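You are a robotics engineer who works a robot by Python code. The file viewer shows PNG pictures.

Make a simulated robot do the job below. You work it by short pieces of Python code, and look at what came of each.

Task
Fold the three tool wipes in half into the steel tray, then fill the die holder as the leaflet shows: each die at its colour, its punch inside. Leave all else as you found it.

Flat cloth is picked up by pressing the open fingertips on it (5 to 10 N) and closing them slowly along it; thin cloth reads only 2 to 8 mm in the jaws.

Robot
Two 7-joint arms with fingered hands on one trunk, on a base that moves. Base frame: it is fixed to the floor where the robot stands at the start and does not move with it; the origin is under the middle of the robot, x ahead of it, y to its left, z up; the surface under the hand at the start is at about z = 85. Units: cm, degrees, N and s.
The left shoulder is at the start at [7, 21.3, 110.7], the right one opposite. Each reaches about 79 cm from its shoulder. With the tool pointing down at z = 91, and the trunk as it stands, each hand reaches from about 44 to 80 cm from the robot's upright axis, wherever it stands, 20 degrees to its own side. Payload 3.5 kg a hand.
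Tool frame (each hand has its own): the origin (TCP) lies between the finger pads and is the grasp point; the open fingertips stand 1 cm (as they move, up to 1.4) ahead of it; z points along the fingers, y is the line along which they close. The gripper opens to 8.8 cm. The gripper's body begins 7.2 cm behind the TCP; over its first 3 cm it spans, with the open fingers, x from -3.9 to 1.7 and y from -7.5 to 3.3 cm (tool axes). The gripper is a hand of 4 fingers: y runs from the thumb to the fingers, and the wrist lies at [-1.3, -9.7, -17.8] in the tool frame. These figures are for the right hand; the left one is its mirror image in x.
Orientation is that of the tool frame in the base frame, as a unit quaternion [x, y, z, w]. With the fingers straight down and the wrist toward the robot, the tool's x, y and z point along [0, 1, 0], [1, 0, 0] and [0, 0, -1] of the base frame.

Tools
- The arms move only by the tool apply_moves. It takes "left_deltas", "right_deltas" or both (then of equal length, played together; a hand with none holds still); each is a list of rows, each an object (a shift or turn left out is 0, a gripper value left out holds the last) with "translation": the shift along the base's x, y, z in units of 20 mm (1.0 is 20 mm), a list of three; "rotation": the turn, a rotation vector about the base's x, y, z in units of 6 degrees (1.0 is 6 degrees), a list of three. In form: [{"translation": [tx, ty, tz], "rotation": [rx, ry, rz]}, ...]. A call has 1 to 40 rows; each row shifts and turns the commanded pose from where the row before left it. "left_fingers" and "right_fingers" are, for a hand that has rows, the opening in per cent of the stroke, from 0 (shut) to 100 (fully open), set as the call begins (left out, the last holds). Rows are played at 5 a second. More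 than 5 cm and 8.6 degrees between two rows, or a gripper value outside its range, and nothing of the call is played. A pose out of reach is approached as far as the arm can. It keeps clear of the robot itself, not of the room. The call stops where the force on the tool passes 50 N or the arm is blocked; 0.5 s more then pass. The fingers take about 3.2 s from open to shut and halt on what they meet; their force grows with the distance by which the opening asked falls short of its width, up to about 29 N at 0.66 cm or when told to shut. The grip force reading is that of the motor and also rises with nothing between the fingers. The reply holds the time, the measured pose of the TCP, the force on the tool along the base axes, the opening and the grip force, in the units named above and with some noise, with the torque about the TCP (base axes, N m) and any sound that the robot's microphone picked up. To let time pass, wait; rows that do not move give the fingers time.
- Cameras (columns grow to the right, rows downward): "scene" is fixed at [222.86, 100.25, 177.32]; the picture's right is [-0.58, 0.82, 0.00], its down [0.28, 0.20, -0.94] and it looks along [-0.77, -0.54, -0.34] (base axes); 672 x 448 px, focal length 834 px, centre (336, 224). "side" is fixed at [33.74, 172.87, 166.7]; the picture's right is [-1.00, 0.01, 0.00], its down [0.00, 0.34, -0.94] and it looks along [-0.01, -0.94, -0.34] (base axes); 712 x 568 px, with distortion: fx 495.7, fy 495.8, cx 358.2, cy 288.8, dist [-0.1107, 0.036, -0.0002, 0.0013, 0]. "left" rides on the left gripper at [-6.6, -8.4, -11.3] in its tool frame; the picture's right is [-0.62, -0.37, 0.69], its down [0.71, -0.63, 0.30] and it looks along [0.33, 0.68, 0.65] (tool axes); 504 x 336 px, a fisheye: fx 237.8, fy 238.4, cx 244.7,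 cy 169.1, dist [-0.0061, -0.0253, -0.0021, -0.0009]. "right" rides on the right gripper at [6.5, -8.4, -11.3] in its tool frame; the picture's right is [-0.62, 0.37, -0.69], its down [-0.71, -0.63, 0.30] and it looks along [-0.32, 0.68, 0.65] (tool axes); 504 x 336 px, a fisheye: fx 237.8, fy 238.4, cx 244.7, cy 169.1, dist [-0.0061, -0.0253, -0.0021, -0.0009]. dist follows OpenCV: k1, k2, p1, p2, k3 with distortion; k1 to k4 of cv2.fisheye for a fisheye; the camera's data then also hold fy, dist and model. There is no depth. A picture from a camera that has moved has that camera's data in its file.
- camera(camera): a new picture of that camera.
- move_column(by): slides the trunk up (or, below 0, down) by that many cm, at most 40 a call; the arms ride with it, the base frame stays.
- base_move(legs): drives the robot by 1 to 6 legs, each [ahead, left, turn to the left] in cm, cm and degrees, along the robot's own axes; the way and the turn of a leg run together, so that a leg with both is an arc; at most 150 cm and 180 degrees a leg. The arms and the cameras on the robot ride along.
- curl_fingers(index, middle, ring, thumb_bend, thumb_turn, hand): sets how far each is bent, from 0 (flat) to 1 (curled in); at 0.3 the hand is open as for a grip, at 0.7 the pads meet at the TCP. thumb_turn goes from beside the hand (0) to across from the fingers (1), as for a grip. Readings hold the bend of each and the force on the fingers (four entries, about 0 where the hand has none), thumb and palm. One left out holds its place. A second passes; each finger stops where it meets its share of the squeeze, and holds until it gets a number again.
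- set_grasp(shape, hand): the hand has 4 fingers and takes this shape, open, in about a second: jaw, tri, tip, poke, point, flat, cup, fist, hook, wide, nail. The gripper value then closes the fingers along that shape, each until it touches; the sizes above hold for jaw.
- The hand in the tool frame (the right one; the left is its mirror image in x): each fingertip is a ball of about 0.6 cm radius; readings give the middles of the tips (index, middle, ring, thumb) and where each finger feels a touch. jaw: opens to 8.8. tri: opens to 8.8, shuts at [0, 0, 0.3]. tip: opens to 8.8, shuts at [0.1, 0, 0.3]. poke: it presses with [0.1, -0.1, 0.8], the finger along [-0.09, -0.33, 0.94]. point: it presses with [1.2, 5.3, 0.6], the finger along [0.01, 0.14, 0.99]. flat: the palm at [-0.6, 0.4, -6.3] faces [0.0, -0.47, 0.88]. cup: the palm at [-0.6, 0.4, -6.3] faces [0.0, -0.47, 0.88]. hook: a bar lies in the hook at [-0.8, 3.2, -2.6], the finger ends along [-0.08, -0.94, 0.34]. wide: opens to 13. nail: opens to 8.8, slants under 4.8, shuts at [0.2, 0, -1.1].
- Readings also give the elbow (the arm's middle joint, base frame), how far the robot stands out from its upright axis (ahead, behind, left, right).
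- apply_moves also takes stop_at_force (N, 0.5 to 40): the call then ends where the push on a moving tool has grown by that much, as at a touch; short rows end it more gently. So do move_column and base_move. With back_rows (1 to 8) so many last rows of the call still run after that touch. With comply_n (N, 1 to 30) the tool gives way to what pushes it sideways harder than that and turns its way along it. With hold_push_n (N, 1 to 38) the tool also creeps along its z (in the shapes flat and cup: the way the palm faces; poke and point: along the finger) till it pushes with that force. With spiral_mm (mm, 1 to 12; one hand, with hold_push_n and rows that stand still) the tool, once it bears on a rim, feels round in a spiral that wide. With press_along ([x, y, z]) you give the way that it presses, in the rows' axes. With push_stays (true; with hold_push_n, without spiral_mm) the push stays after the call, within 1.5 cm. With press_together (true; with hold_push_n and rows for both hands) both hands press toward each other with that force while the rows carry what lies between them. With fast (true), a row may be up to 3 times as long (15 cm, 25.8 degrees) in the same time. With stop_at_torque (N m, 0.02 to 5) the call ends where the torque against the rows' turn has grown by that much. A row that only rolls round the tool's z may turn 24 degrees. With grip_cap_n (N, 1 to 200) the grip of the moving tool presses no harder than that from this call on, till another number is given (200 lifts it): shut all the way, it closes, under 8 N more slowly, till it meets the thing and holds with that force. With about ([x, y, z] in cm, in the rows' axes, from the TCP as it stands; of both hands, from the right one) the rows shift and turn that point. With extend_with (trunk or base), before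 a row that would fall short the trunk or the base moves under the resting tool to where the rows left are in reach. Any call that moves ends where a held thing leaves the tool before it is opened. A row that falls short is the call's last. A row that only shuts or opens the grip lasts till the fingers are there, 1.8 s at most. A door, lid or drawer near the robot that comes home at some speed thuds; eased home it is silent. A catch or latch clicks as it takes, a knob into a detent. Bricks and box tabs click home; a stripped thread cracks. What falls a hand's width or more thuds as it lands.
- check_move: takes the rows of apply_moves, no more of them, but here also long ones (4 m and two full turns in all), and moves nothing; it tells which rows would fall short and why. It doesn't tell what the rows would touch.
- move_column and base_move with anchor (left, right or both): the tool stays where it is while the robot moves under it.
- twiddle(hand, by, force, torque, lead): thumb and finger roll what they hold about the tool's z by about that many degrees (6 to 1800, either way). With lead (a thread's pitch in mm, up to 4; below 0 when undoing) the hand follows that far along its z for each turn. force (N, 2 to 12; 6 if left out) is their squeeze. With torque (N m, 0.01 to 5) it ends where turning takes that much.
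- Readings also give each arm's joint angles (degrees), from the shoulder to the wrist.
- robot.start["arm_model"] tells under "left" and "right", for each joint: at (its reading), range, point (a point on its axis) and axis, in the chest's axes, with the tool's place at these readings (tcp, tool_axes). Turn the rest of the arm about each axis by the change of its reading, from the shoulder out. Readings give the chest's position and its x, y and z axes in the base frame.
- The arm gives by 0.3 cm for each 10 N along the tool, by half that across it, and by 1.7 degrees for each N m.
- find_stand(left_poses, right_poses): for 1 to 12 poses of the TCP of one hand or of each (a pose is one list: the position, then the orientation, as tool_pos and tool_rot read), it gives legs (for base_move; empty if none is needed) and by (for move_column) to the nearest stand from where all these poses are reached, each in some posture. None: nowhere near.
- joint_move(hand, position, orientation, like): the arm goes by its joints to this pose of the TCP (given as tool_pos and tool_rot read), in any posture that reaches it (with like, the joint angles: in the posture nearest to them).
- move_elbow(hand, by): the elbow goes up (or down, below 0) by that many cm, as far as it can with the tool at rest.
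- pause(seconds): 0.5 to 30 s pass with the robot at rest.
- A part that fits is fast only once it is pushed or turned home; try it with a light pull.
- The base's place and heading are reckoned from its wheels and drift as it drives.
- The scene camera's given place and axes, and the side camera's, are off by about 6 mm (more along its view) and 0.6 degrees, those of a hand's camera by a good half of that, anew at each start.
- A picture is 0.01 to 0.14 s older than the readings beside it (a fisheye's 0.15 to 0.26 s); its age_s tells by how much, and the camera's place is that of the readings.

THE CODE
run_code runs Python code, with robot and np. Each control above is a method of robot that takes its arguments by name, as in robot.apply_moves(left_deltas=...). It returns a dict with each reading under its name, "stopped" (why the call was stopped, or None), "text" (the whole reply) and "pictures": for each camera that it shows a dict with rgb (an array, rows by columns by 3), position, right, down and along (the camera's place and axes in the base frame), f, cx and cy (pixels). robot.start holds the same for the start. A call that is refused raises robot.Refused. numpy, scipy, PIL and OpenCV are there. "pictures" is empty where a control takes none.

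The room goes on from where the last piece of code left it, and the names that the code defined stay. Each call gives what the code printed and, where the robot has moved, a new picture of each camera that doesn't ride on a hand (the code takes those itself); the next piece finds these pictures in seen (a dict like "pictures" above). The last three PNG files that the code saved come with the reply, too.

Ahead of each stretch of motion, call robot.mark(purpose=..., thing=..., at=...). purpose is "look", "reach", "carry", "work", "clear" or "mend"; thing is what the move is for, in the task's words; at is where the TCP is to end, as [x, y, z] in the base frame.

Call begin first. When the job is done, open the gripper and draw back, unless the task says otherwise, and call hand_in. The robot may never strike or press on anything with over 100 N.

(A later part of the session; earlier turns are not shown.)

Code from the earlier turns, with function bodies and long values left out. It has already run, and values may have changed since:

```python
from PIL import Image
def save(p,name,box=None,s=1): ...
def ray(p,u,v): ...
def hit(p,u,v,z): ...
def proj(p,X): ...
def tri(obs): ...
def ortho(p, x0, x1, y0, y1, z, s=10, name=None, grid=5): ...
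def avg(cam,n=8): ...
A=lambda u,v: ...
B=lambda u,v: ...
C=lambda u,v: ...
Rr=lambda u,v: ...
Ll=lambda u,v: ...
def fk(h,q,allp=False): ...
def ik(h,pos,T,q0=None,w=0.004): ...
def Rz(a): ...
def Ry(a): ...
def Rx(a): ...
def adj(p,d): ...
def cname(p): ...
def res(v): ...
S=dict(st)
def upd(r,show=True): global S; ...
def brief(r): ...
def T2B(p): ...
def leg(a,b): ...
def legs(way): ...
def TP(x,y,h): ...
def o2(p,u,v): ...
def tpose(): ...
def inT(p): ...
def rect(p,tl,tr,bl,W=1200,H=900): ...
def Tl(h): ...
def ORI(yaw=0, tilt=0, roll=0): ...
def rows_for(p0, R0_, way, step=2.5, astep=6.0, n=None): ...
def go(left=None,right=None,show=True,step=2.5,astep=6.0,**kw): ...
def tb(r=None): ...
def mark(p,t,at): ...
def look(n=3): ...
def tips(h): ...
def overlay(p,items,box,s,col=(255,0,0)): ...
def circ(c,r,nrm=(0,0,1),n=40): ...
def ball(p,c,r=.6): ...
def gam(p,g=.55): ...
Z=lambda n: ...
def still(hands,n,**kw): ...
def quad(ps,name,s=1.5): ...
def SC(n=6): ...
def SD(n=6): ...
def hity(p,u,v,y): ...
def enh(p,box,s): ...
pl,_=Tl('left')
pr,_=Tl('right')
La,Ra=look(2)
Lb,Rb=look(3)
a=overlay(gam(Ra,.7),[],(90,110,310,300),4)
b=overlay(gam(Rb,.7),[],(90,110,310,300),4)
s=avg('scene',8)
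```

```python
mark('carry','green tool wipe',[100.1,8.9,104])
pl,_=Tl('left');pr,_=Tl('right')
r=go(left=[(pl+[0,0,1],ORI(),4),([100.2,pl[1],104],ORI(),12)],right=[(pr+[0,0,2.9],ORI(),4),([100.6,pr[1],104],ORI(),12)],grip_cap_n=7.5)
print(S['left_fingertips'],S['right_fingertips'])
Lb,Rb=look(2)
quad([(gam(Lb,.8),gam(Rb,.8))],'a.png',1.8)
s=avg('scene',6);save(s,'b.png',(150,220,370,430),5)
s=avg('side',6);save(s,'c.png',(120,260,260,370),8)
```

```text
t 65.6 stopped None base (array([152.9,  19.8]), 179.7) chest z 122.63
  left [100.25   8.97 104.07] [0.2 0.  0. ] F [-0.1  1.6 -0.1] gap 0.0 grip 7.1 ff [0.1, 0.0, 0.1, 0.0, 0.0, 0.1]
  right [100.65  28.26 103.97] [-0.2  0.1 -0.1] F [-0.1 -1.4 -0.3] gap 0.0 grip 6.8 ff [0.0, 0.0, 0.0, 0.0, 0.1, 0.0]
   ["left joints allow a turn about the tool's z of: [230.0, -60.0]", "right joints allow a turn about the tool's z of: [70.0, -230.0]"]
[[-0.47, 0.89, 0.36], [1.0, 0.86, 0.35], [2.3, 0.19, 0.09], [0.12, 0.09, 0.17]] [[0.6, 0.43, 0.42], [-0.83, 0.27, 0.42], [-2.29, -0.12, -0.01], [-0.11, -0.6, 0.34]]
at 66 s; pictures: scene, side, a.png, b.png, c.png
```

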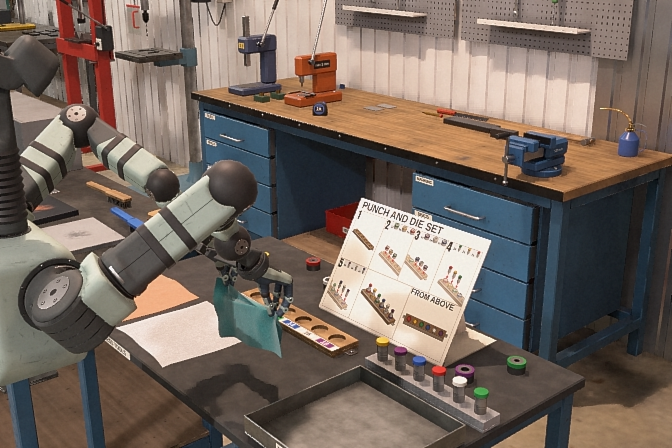

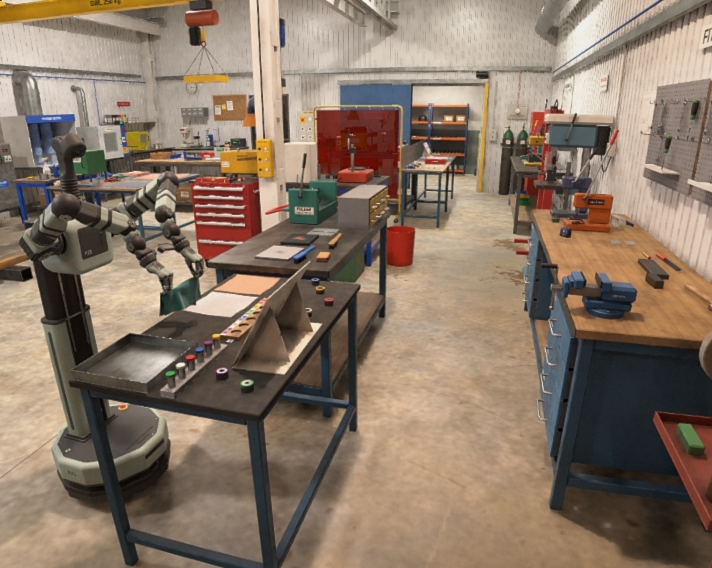

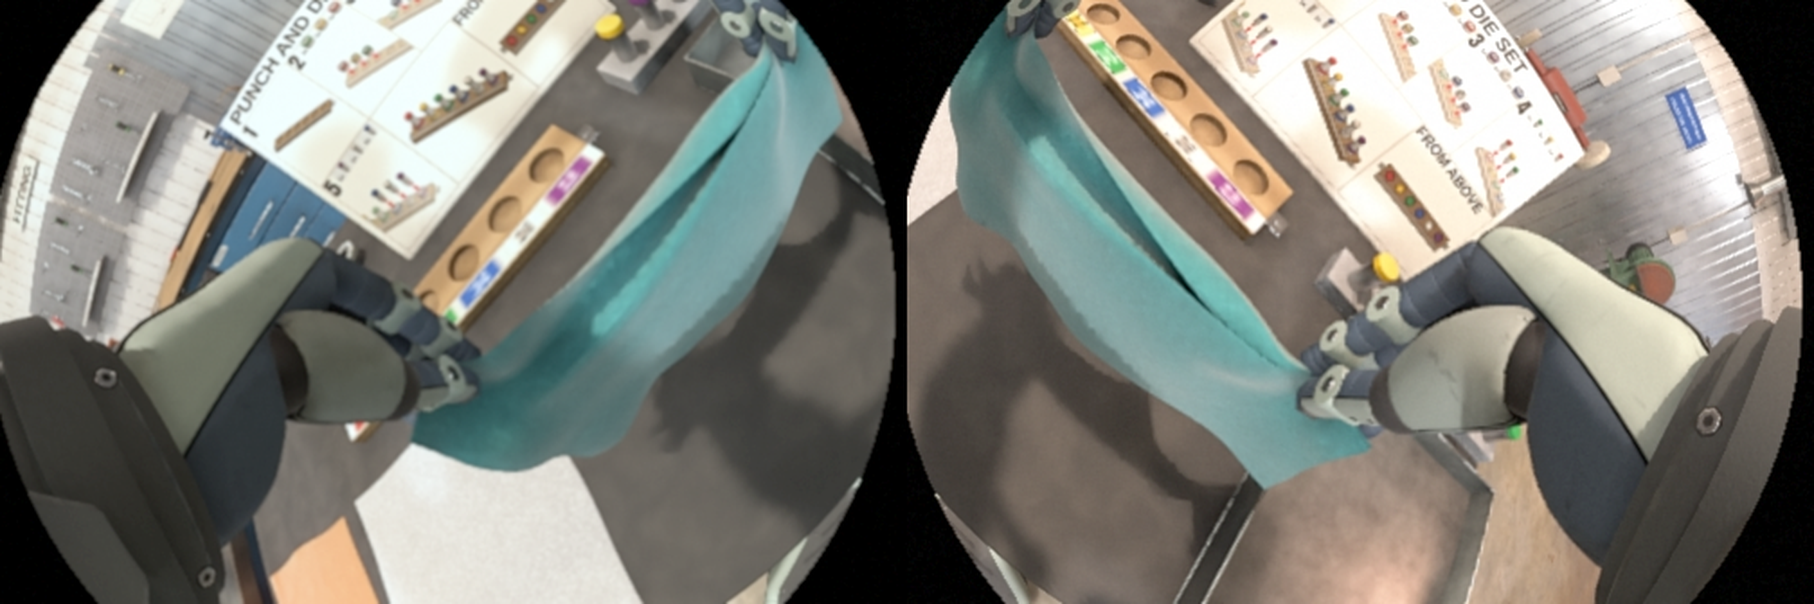

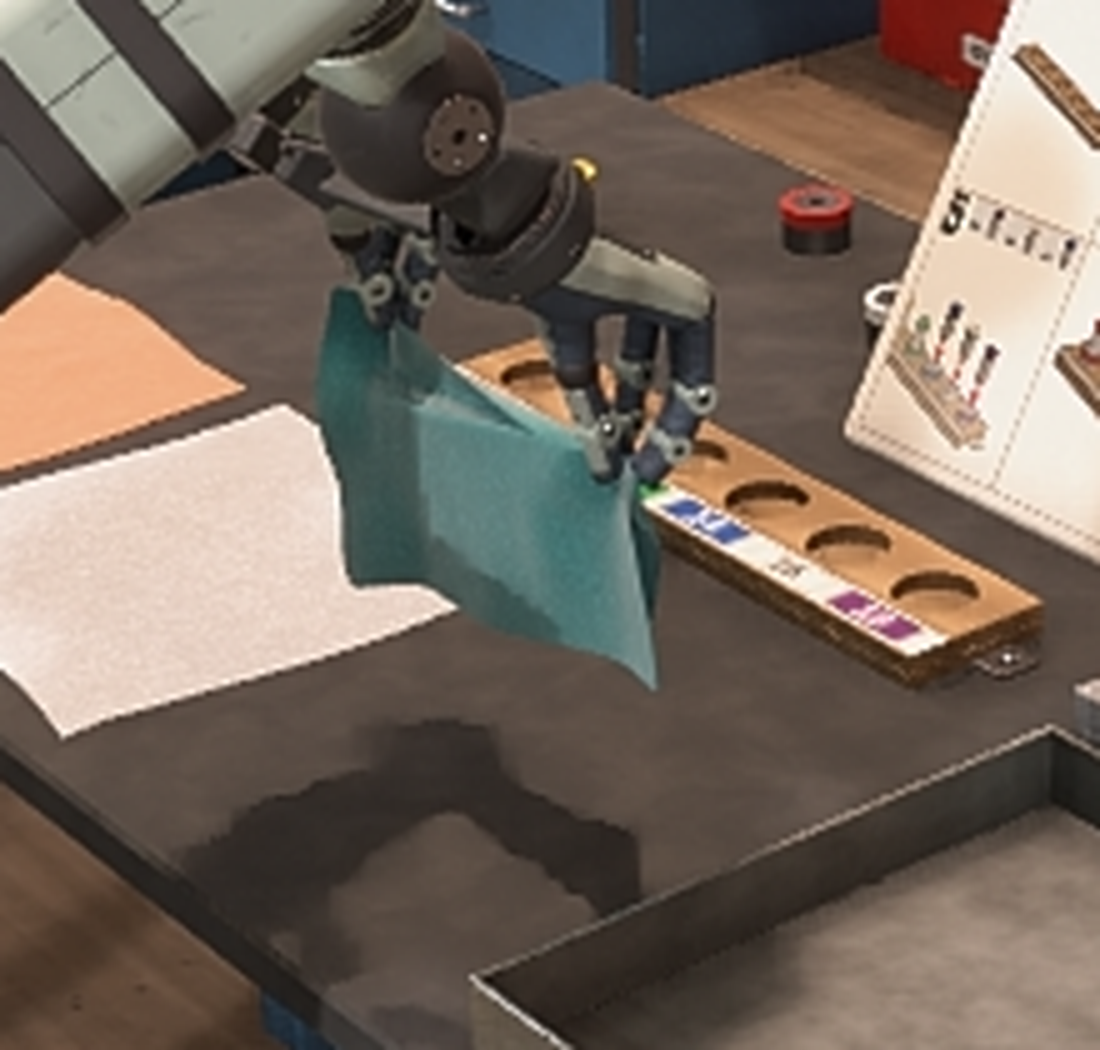

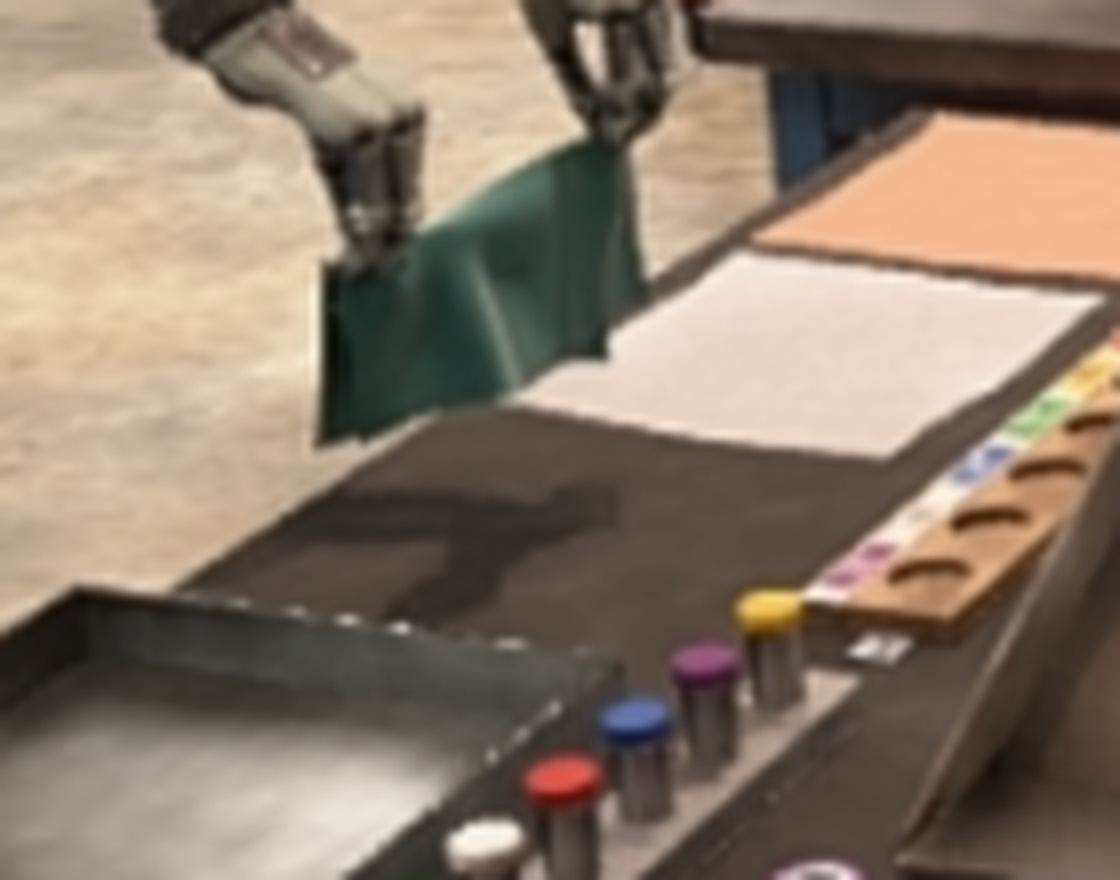

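```python
s1=SC(4);s2=SD(4)
print('near-left corner',tri([(s1,150+350/5-.5,220+585/5-.5),(s2,120+607/8-.5,260+357/8-.5)]))
print('near-right corner',tri([(s1,150+655/5-.5,220+688/5-.5),(s2,120+317/8-.5,260+446/8-.5)]))
print('right pinch',tri([(s1,150+622/5-.5,220+478/5-.5),(s2,120+378/8-.5,260+262/8-.5)]))
def drive(x,y,h=180):
    r=robot.base_move(legs=legs([TP(x,y,h)]));upd(r,False);tb(r);return r
mark('carry','green tool wipe',[104,41,87])
r=drive(155,51.8)
Lb,Rb=look(2)
quad([(gam(Lb,.8),gam(Rb,.8))],'a.png',1.8)
Image.fromarray(np.hstack([ortho(Lb,75,125,28,74,88.6,15),ortho(Rb,75,125,28,74,88.6,15)])).save('o.png')
```

```text
near-left corner (array([101.56886814,   9.53660395,  90.70662661]), [0.13, 0.13])
near-right corner (array([101.90612111,  33.0799602 ,  95.38628653]), [0.07, 0.07])
right pinch (array([100.28807915,  28.91296208, 102.94069843]), [0.3, 0.3])
t 69.1 stopped None base (array([155.5,  51.9]), 180.1) chest z 122.63
  left [102.67  40.45 104.05] [0.2 0.  0.6] F [-0.1  1.8  0.1] gap 0.0 grip 7.6 ff [0.0, 0.1, 0.0, 0.0, 0.1, 0.0]
  right [102.82  59.81 103.96] [-0.2  0.1  0.5] F [-0.1 -1.7 -0.1] gap 0.0 grip 7.5 ff [0.0, 0.0, 0.1, 0.0, 0.0, 0.1]
at 69 s; pictures: scene, side, a.png, o.png
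```

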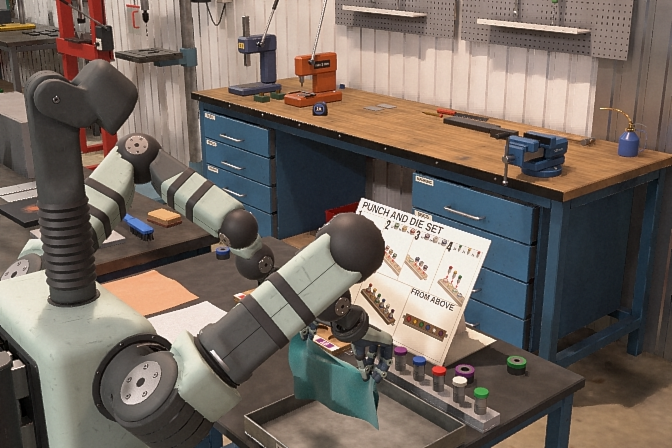

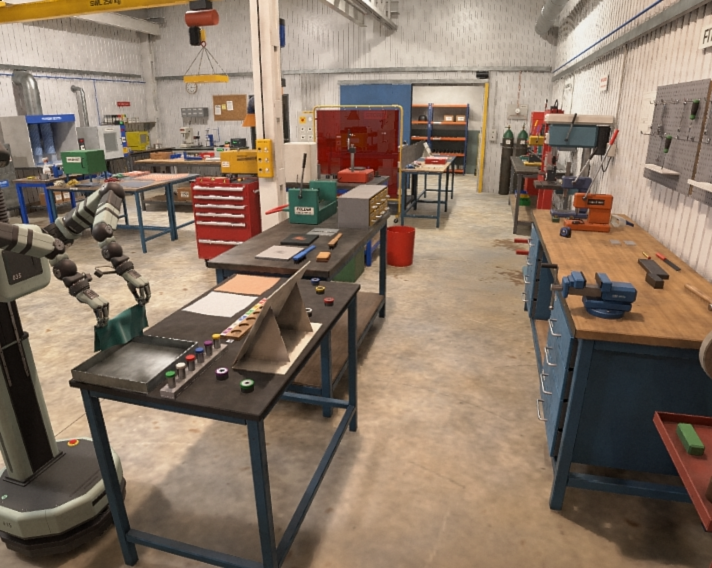

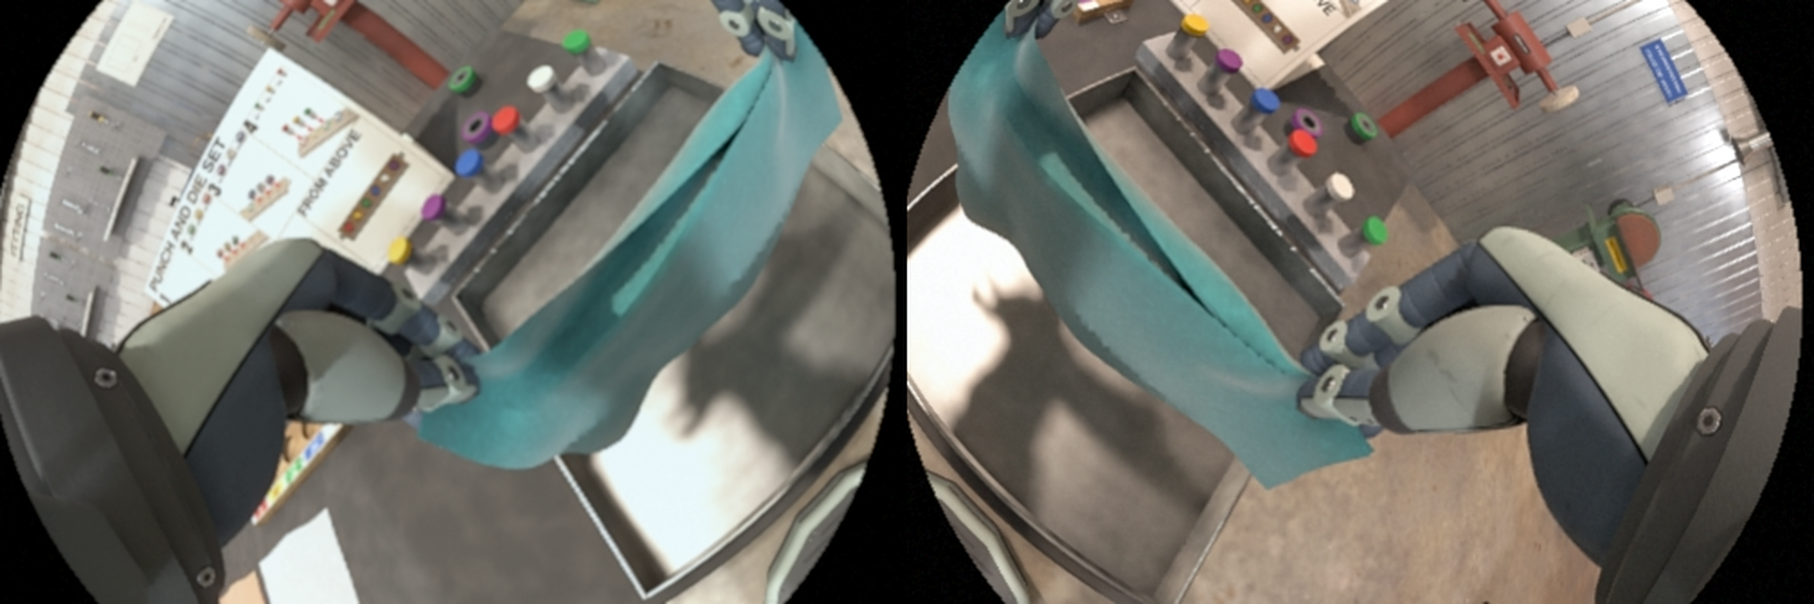

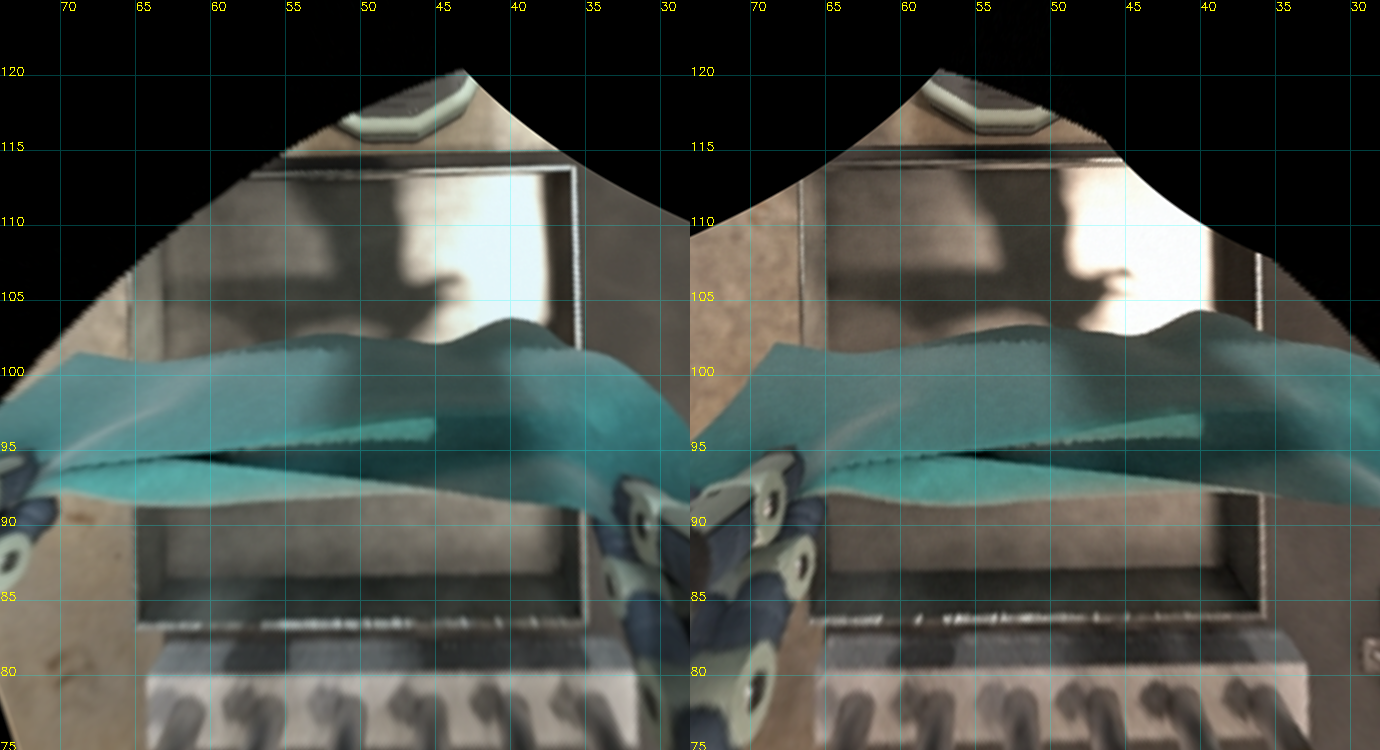

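```python
mark('work','green tool wipe',[101,40.8,87])
def pairway(Ls,Rs,yc,D,tilts,ns):
    lw=[];rw=[]
    for (xl,zl),(xr,zr),t,n in zip(Ls,Rs,tilts,ns):
        dy=np.sqrt(D**2-(xl-xr)**2-(zl-zr)**2)
        lw.append(([xl,yc-dy/2,zl],ORI(0,t),n));rw.append(([xr,yc+dy/2,zr],ORI(0,t),n))
    return lw,rw
lw,rw=pairway([(92,102.5),(86.8,100.0),(87.2,98.1),(90.3,97.3)],[(92,99.5),(86.8,95.6),(87.2,93.5),(90.3,92.7)],50.1,19.15,[-4,-10,-10,-10],[6,5,4,4])
print(robot.check_move(left_deltas=rows_for(*Tl('left'),lw),right_deltas=rows_for(*Tl('right'),rw))['text'][:200])
r=go(left=lw,right=rw)
def views(sbox=(220,300,480,448),dbox=(60,290,220,400)):
    Lb,Rb=look(2)
    quad([(gam(Lb,.8),gam(Rb,.8))],'a.png',1.8)
    s=avg('scene',4);save(s,'b.png',sbox,5)
    s=avg('side',4);save(s,'c.png',dbox,8)
    return Lb,Rb
Lb,Rb=views()
```

```text
every row is in reach
left fingertips at the last pose, as now bent (base frame): [[97.0, 16.7, 97.0], [96.6, 15.3, 97.1], [97.0, 13.8, 97.2], [97.6, 15.9, 97.0]]
right fingertips at the last pose, as
t 73.9 stopped None base (array([155.5,  51.9]), 180.2) chest z 122.64
  left [90.34 40.8  97.24] [-0.  10.1  0.2] F [-0.1  0.1 -0.4] gap 0.0 grip 7.5 ff [0.0, 0.0, 0.0, 0.1, 0.0, 0.1]
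  right [90.36 59.29 92.73] [-0.  10.   0.1] F [0.3 0.1 0.2] gap 0.0 grip 7.6 ff [0.0, 0.0, 0.0, 0.1, 0.0, 0.0]
   ["left joints allow a turn about the tool's z of: [100.0, -60.0]", "right joints allow a turn about the tool's z of: [40.0, -90.0]"]
at 74 s; pictures: scene, side, a.png, b.png, c.png
```

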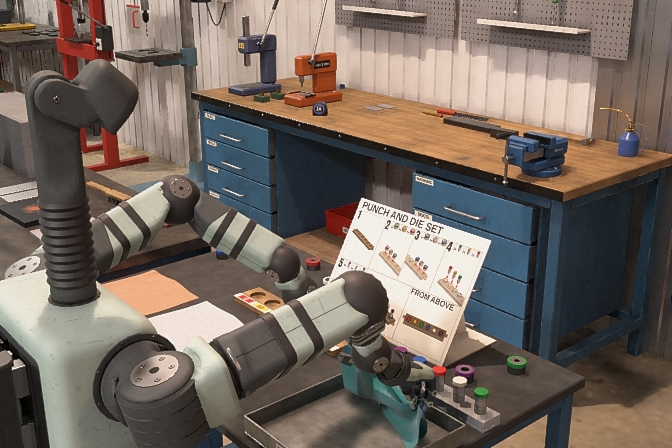

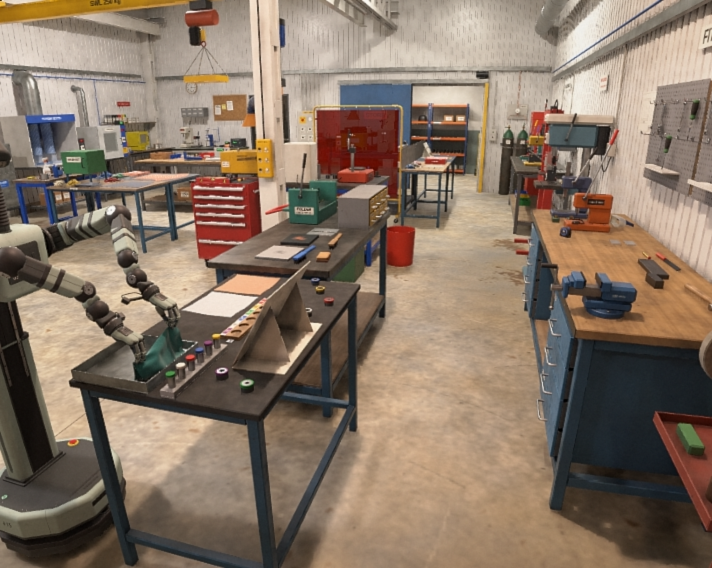

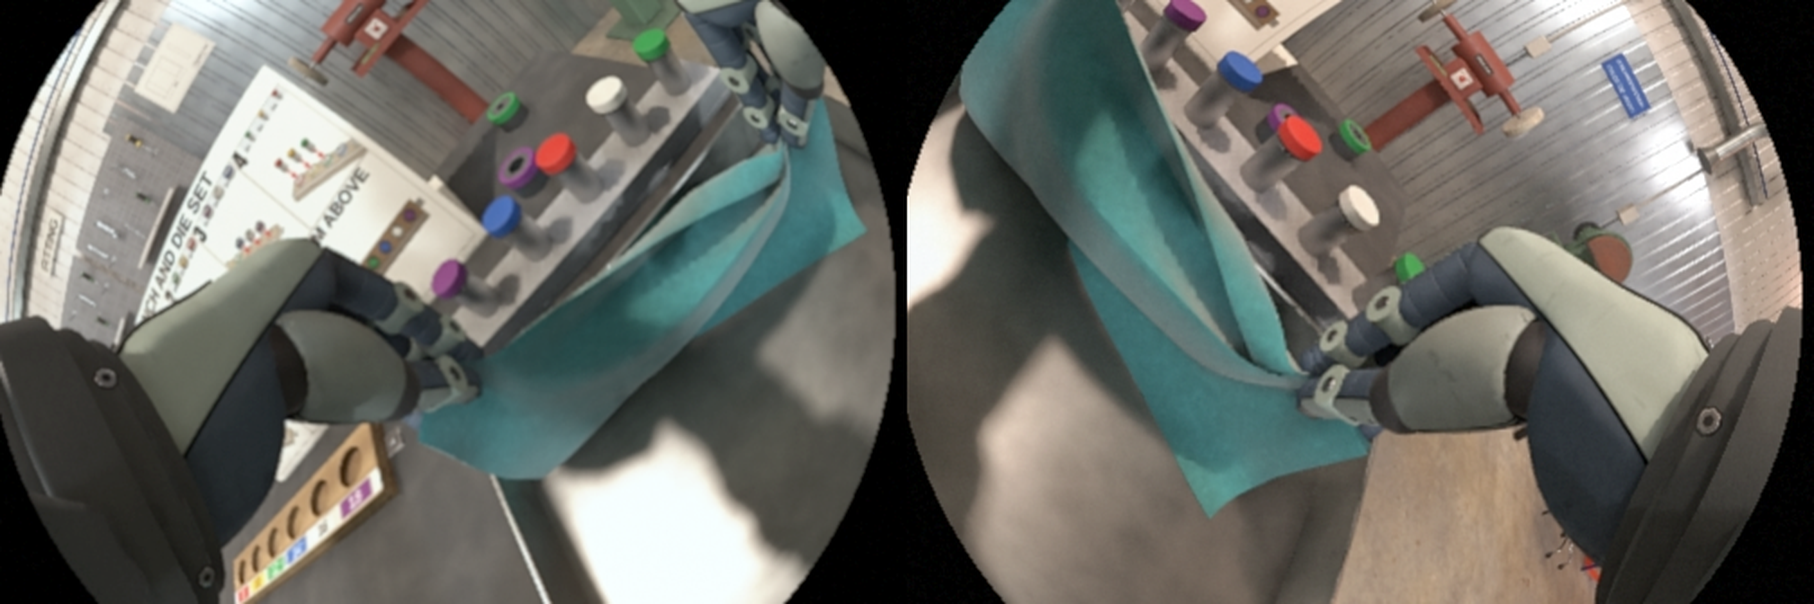

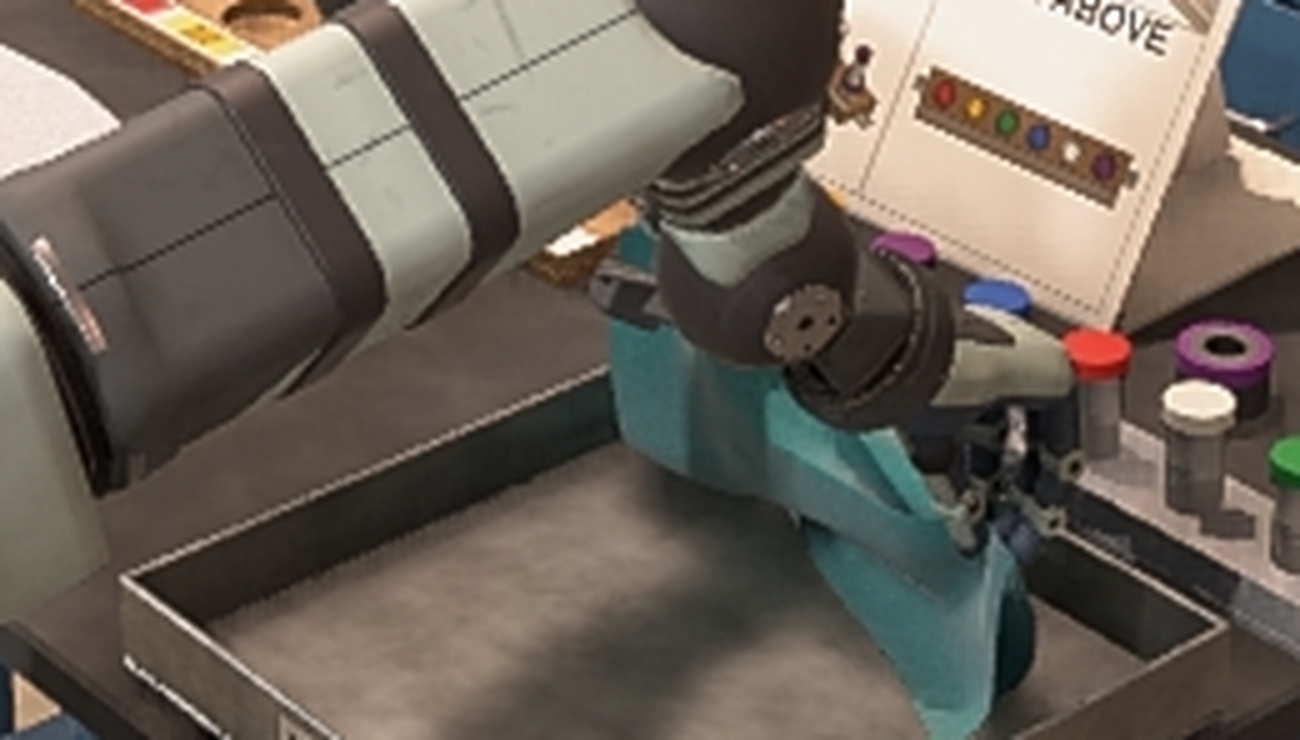

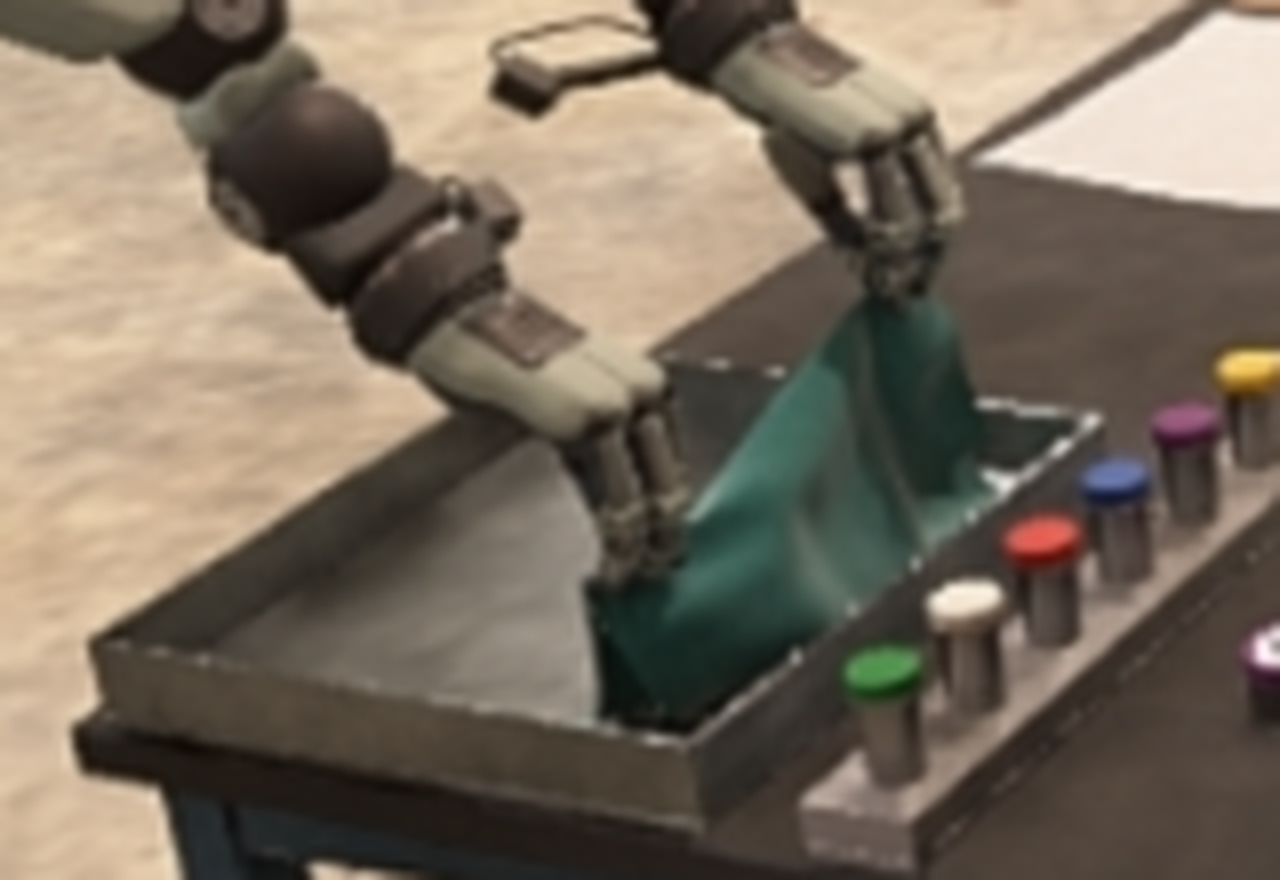

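```python
lw,rw=pairway([(92,97.6),(96,97.0)],[(92,94.2),(96,93.5)],50.1,19.2,[-10,-10],[3,5])
r=go(left=lw,right=rw)
Lb,Rb=views()
```

```text
t 76.1 stopped None base (array([155.5,  51.9]), 180.2) chest z 122.64
  left [95.94 40.61 97.07] [-0.  10.  -0.3] F [-0.1  0.4  0. ] gap 0.0 grip 7.7 ff [0.0, 0.0, 0.0, 0.0, 0.1, 0.0]
  right [95.99 59.5  93.5 ] [-0.  10.   0.1] F [ 0.5 -0.3  0.2] gap 0.0 grip 7.4 ff [0.0, 0.0, 0.0, 0.0, 0.0, 0.0]
   ["left joints allow a turn about the tool's z of: [150.0, -60.0]", "right joints allow a turn about the tool's z of: [50.0, -140.0]"]
at 77 s; pictures: scene, side, a.png, b.png, c.png
```

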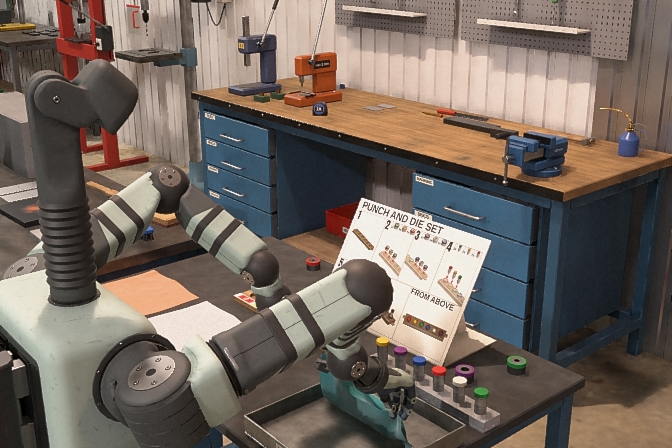

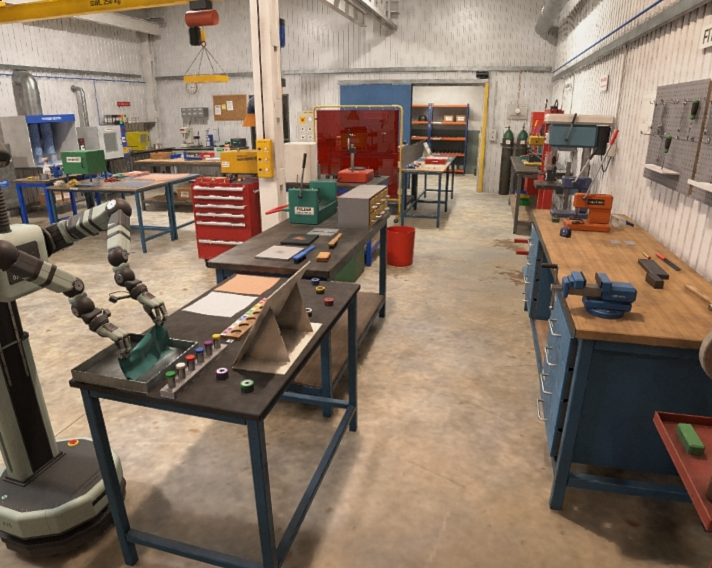

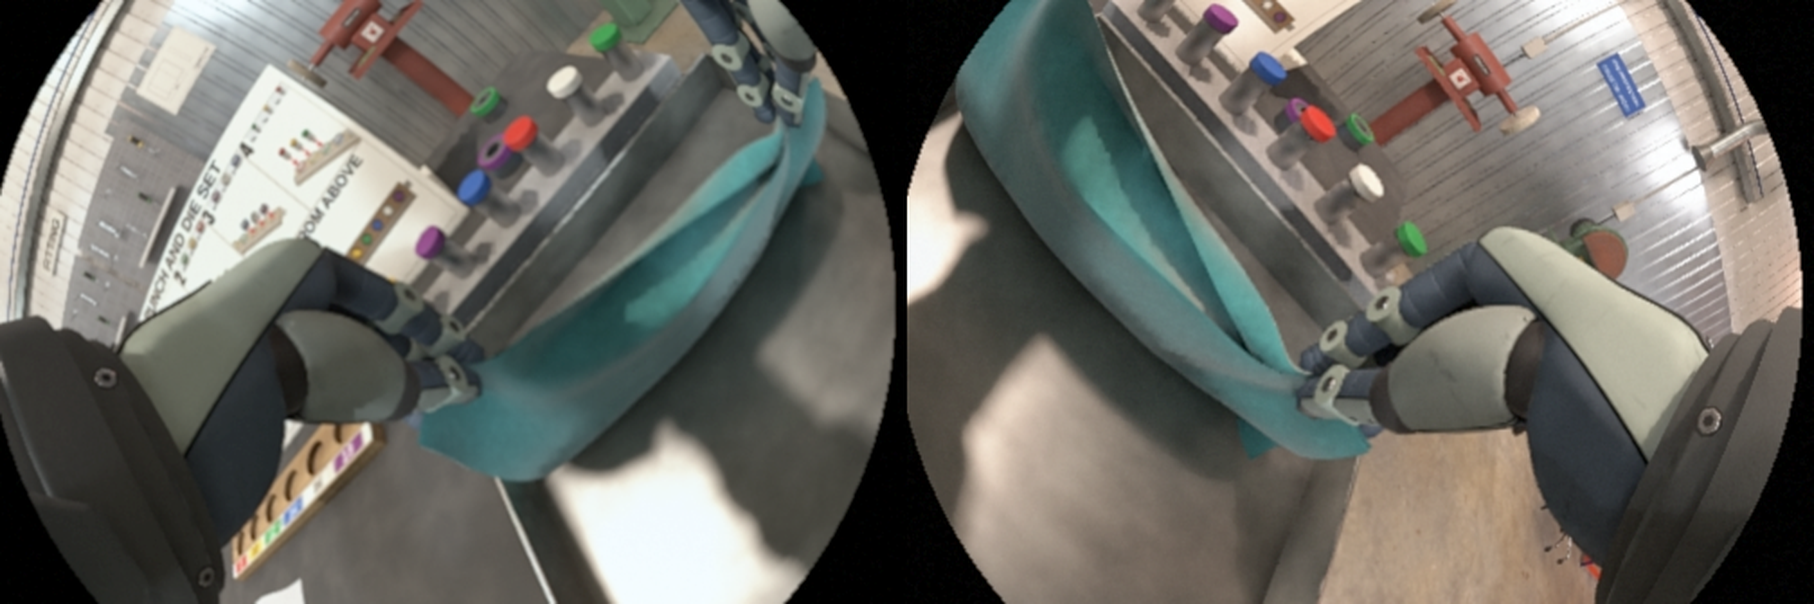

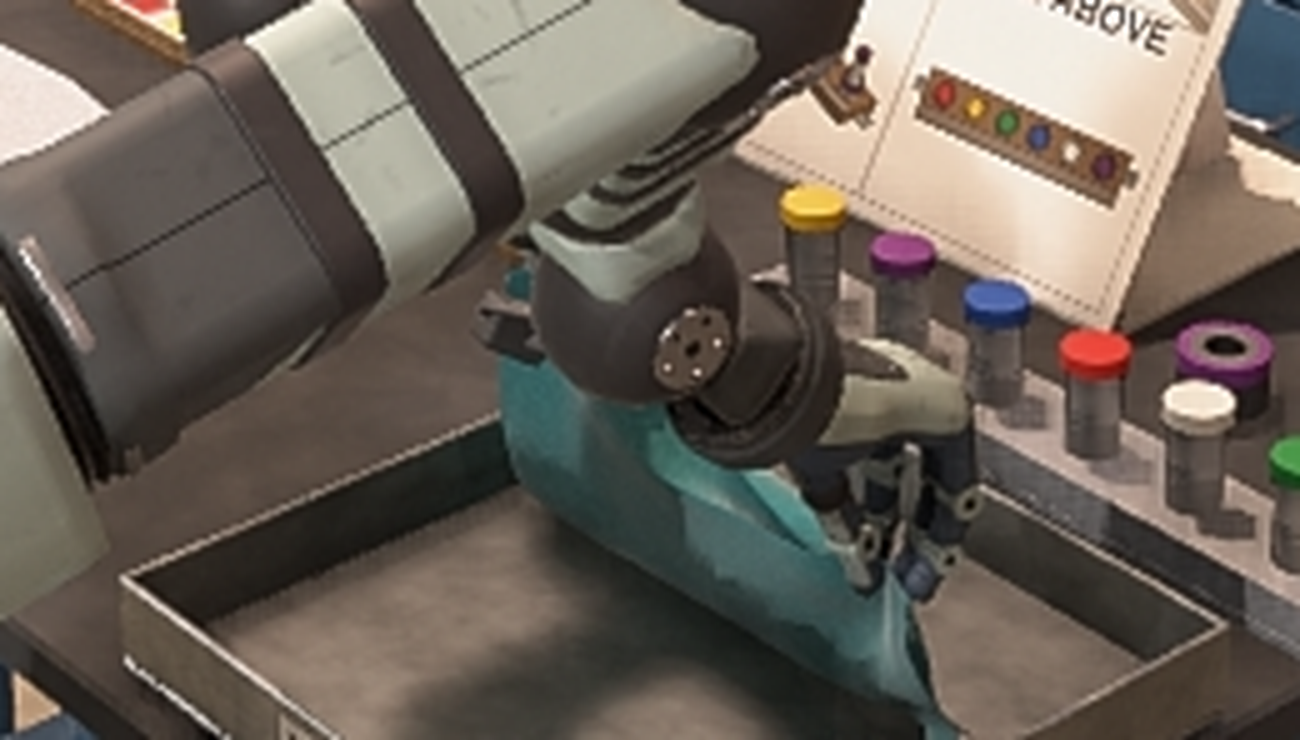

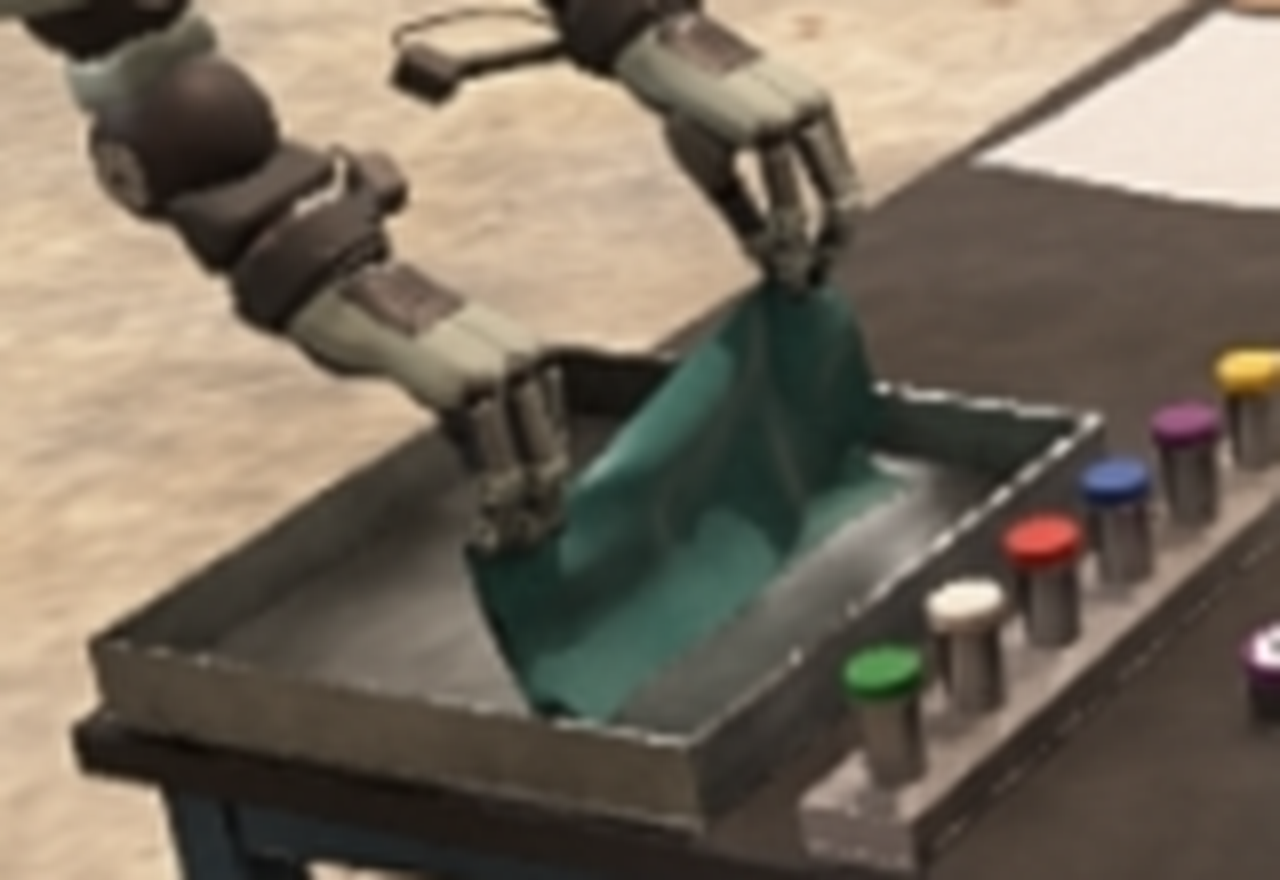

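```python
print(hit(Rb,(1252-907)/1.8,457/1.8,85.3),hit(Lb,820/1.8,183/1.8,85.3))
lw,rw=pairway([(96.6,98.2),(98.5,97.8)],[(96.6,96.3),(98.5,95.6)],50.1,19.25,[-10,-10],[3,3])
r=go(left=lw,right=rw)
Lb,Rb=views()
```

```text
[95.43968176 62.35916889 85.3       ] [95.16032487 60.23651334 85.3       ]
t 78.1 stopped None base (array([155.5,  51.9]), 180.2) chest z 122.64
  left [98.54 40.57 97.8 ] [-0.  10.   0.2] F [-0.1  0.2 -0.2] gap 0.0 grip 6.9 ff [0.0, 0.1, 0.0, 0.0, 0.1, 0.0]
  right [98.47 59.68 95.63] [-0.  10.1 -0. ] F [ 0.1 -0.4  0.2] gap 0.0 grip 7.3 ff [0.0, 0.0, 0.1, 0.1, 0.0, 0.0]
   ["left joints allow a turn about the tool's z of: [230.0, -60.0]", "right joints allow a turn about the tool's z of: [60.0, -260.0]"]
at 79 s; pictures: scene, side, a.png, b.png, c.png
```

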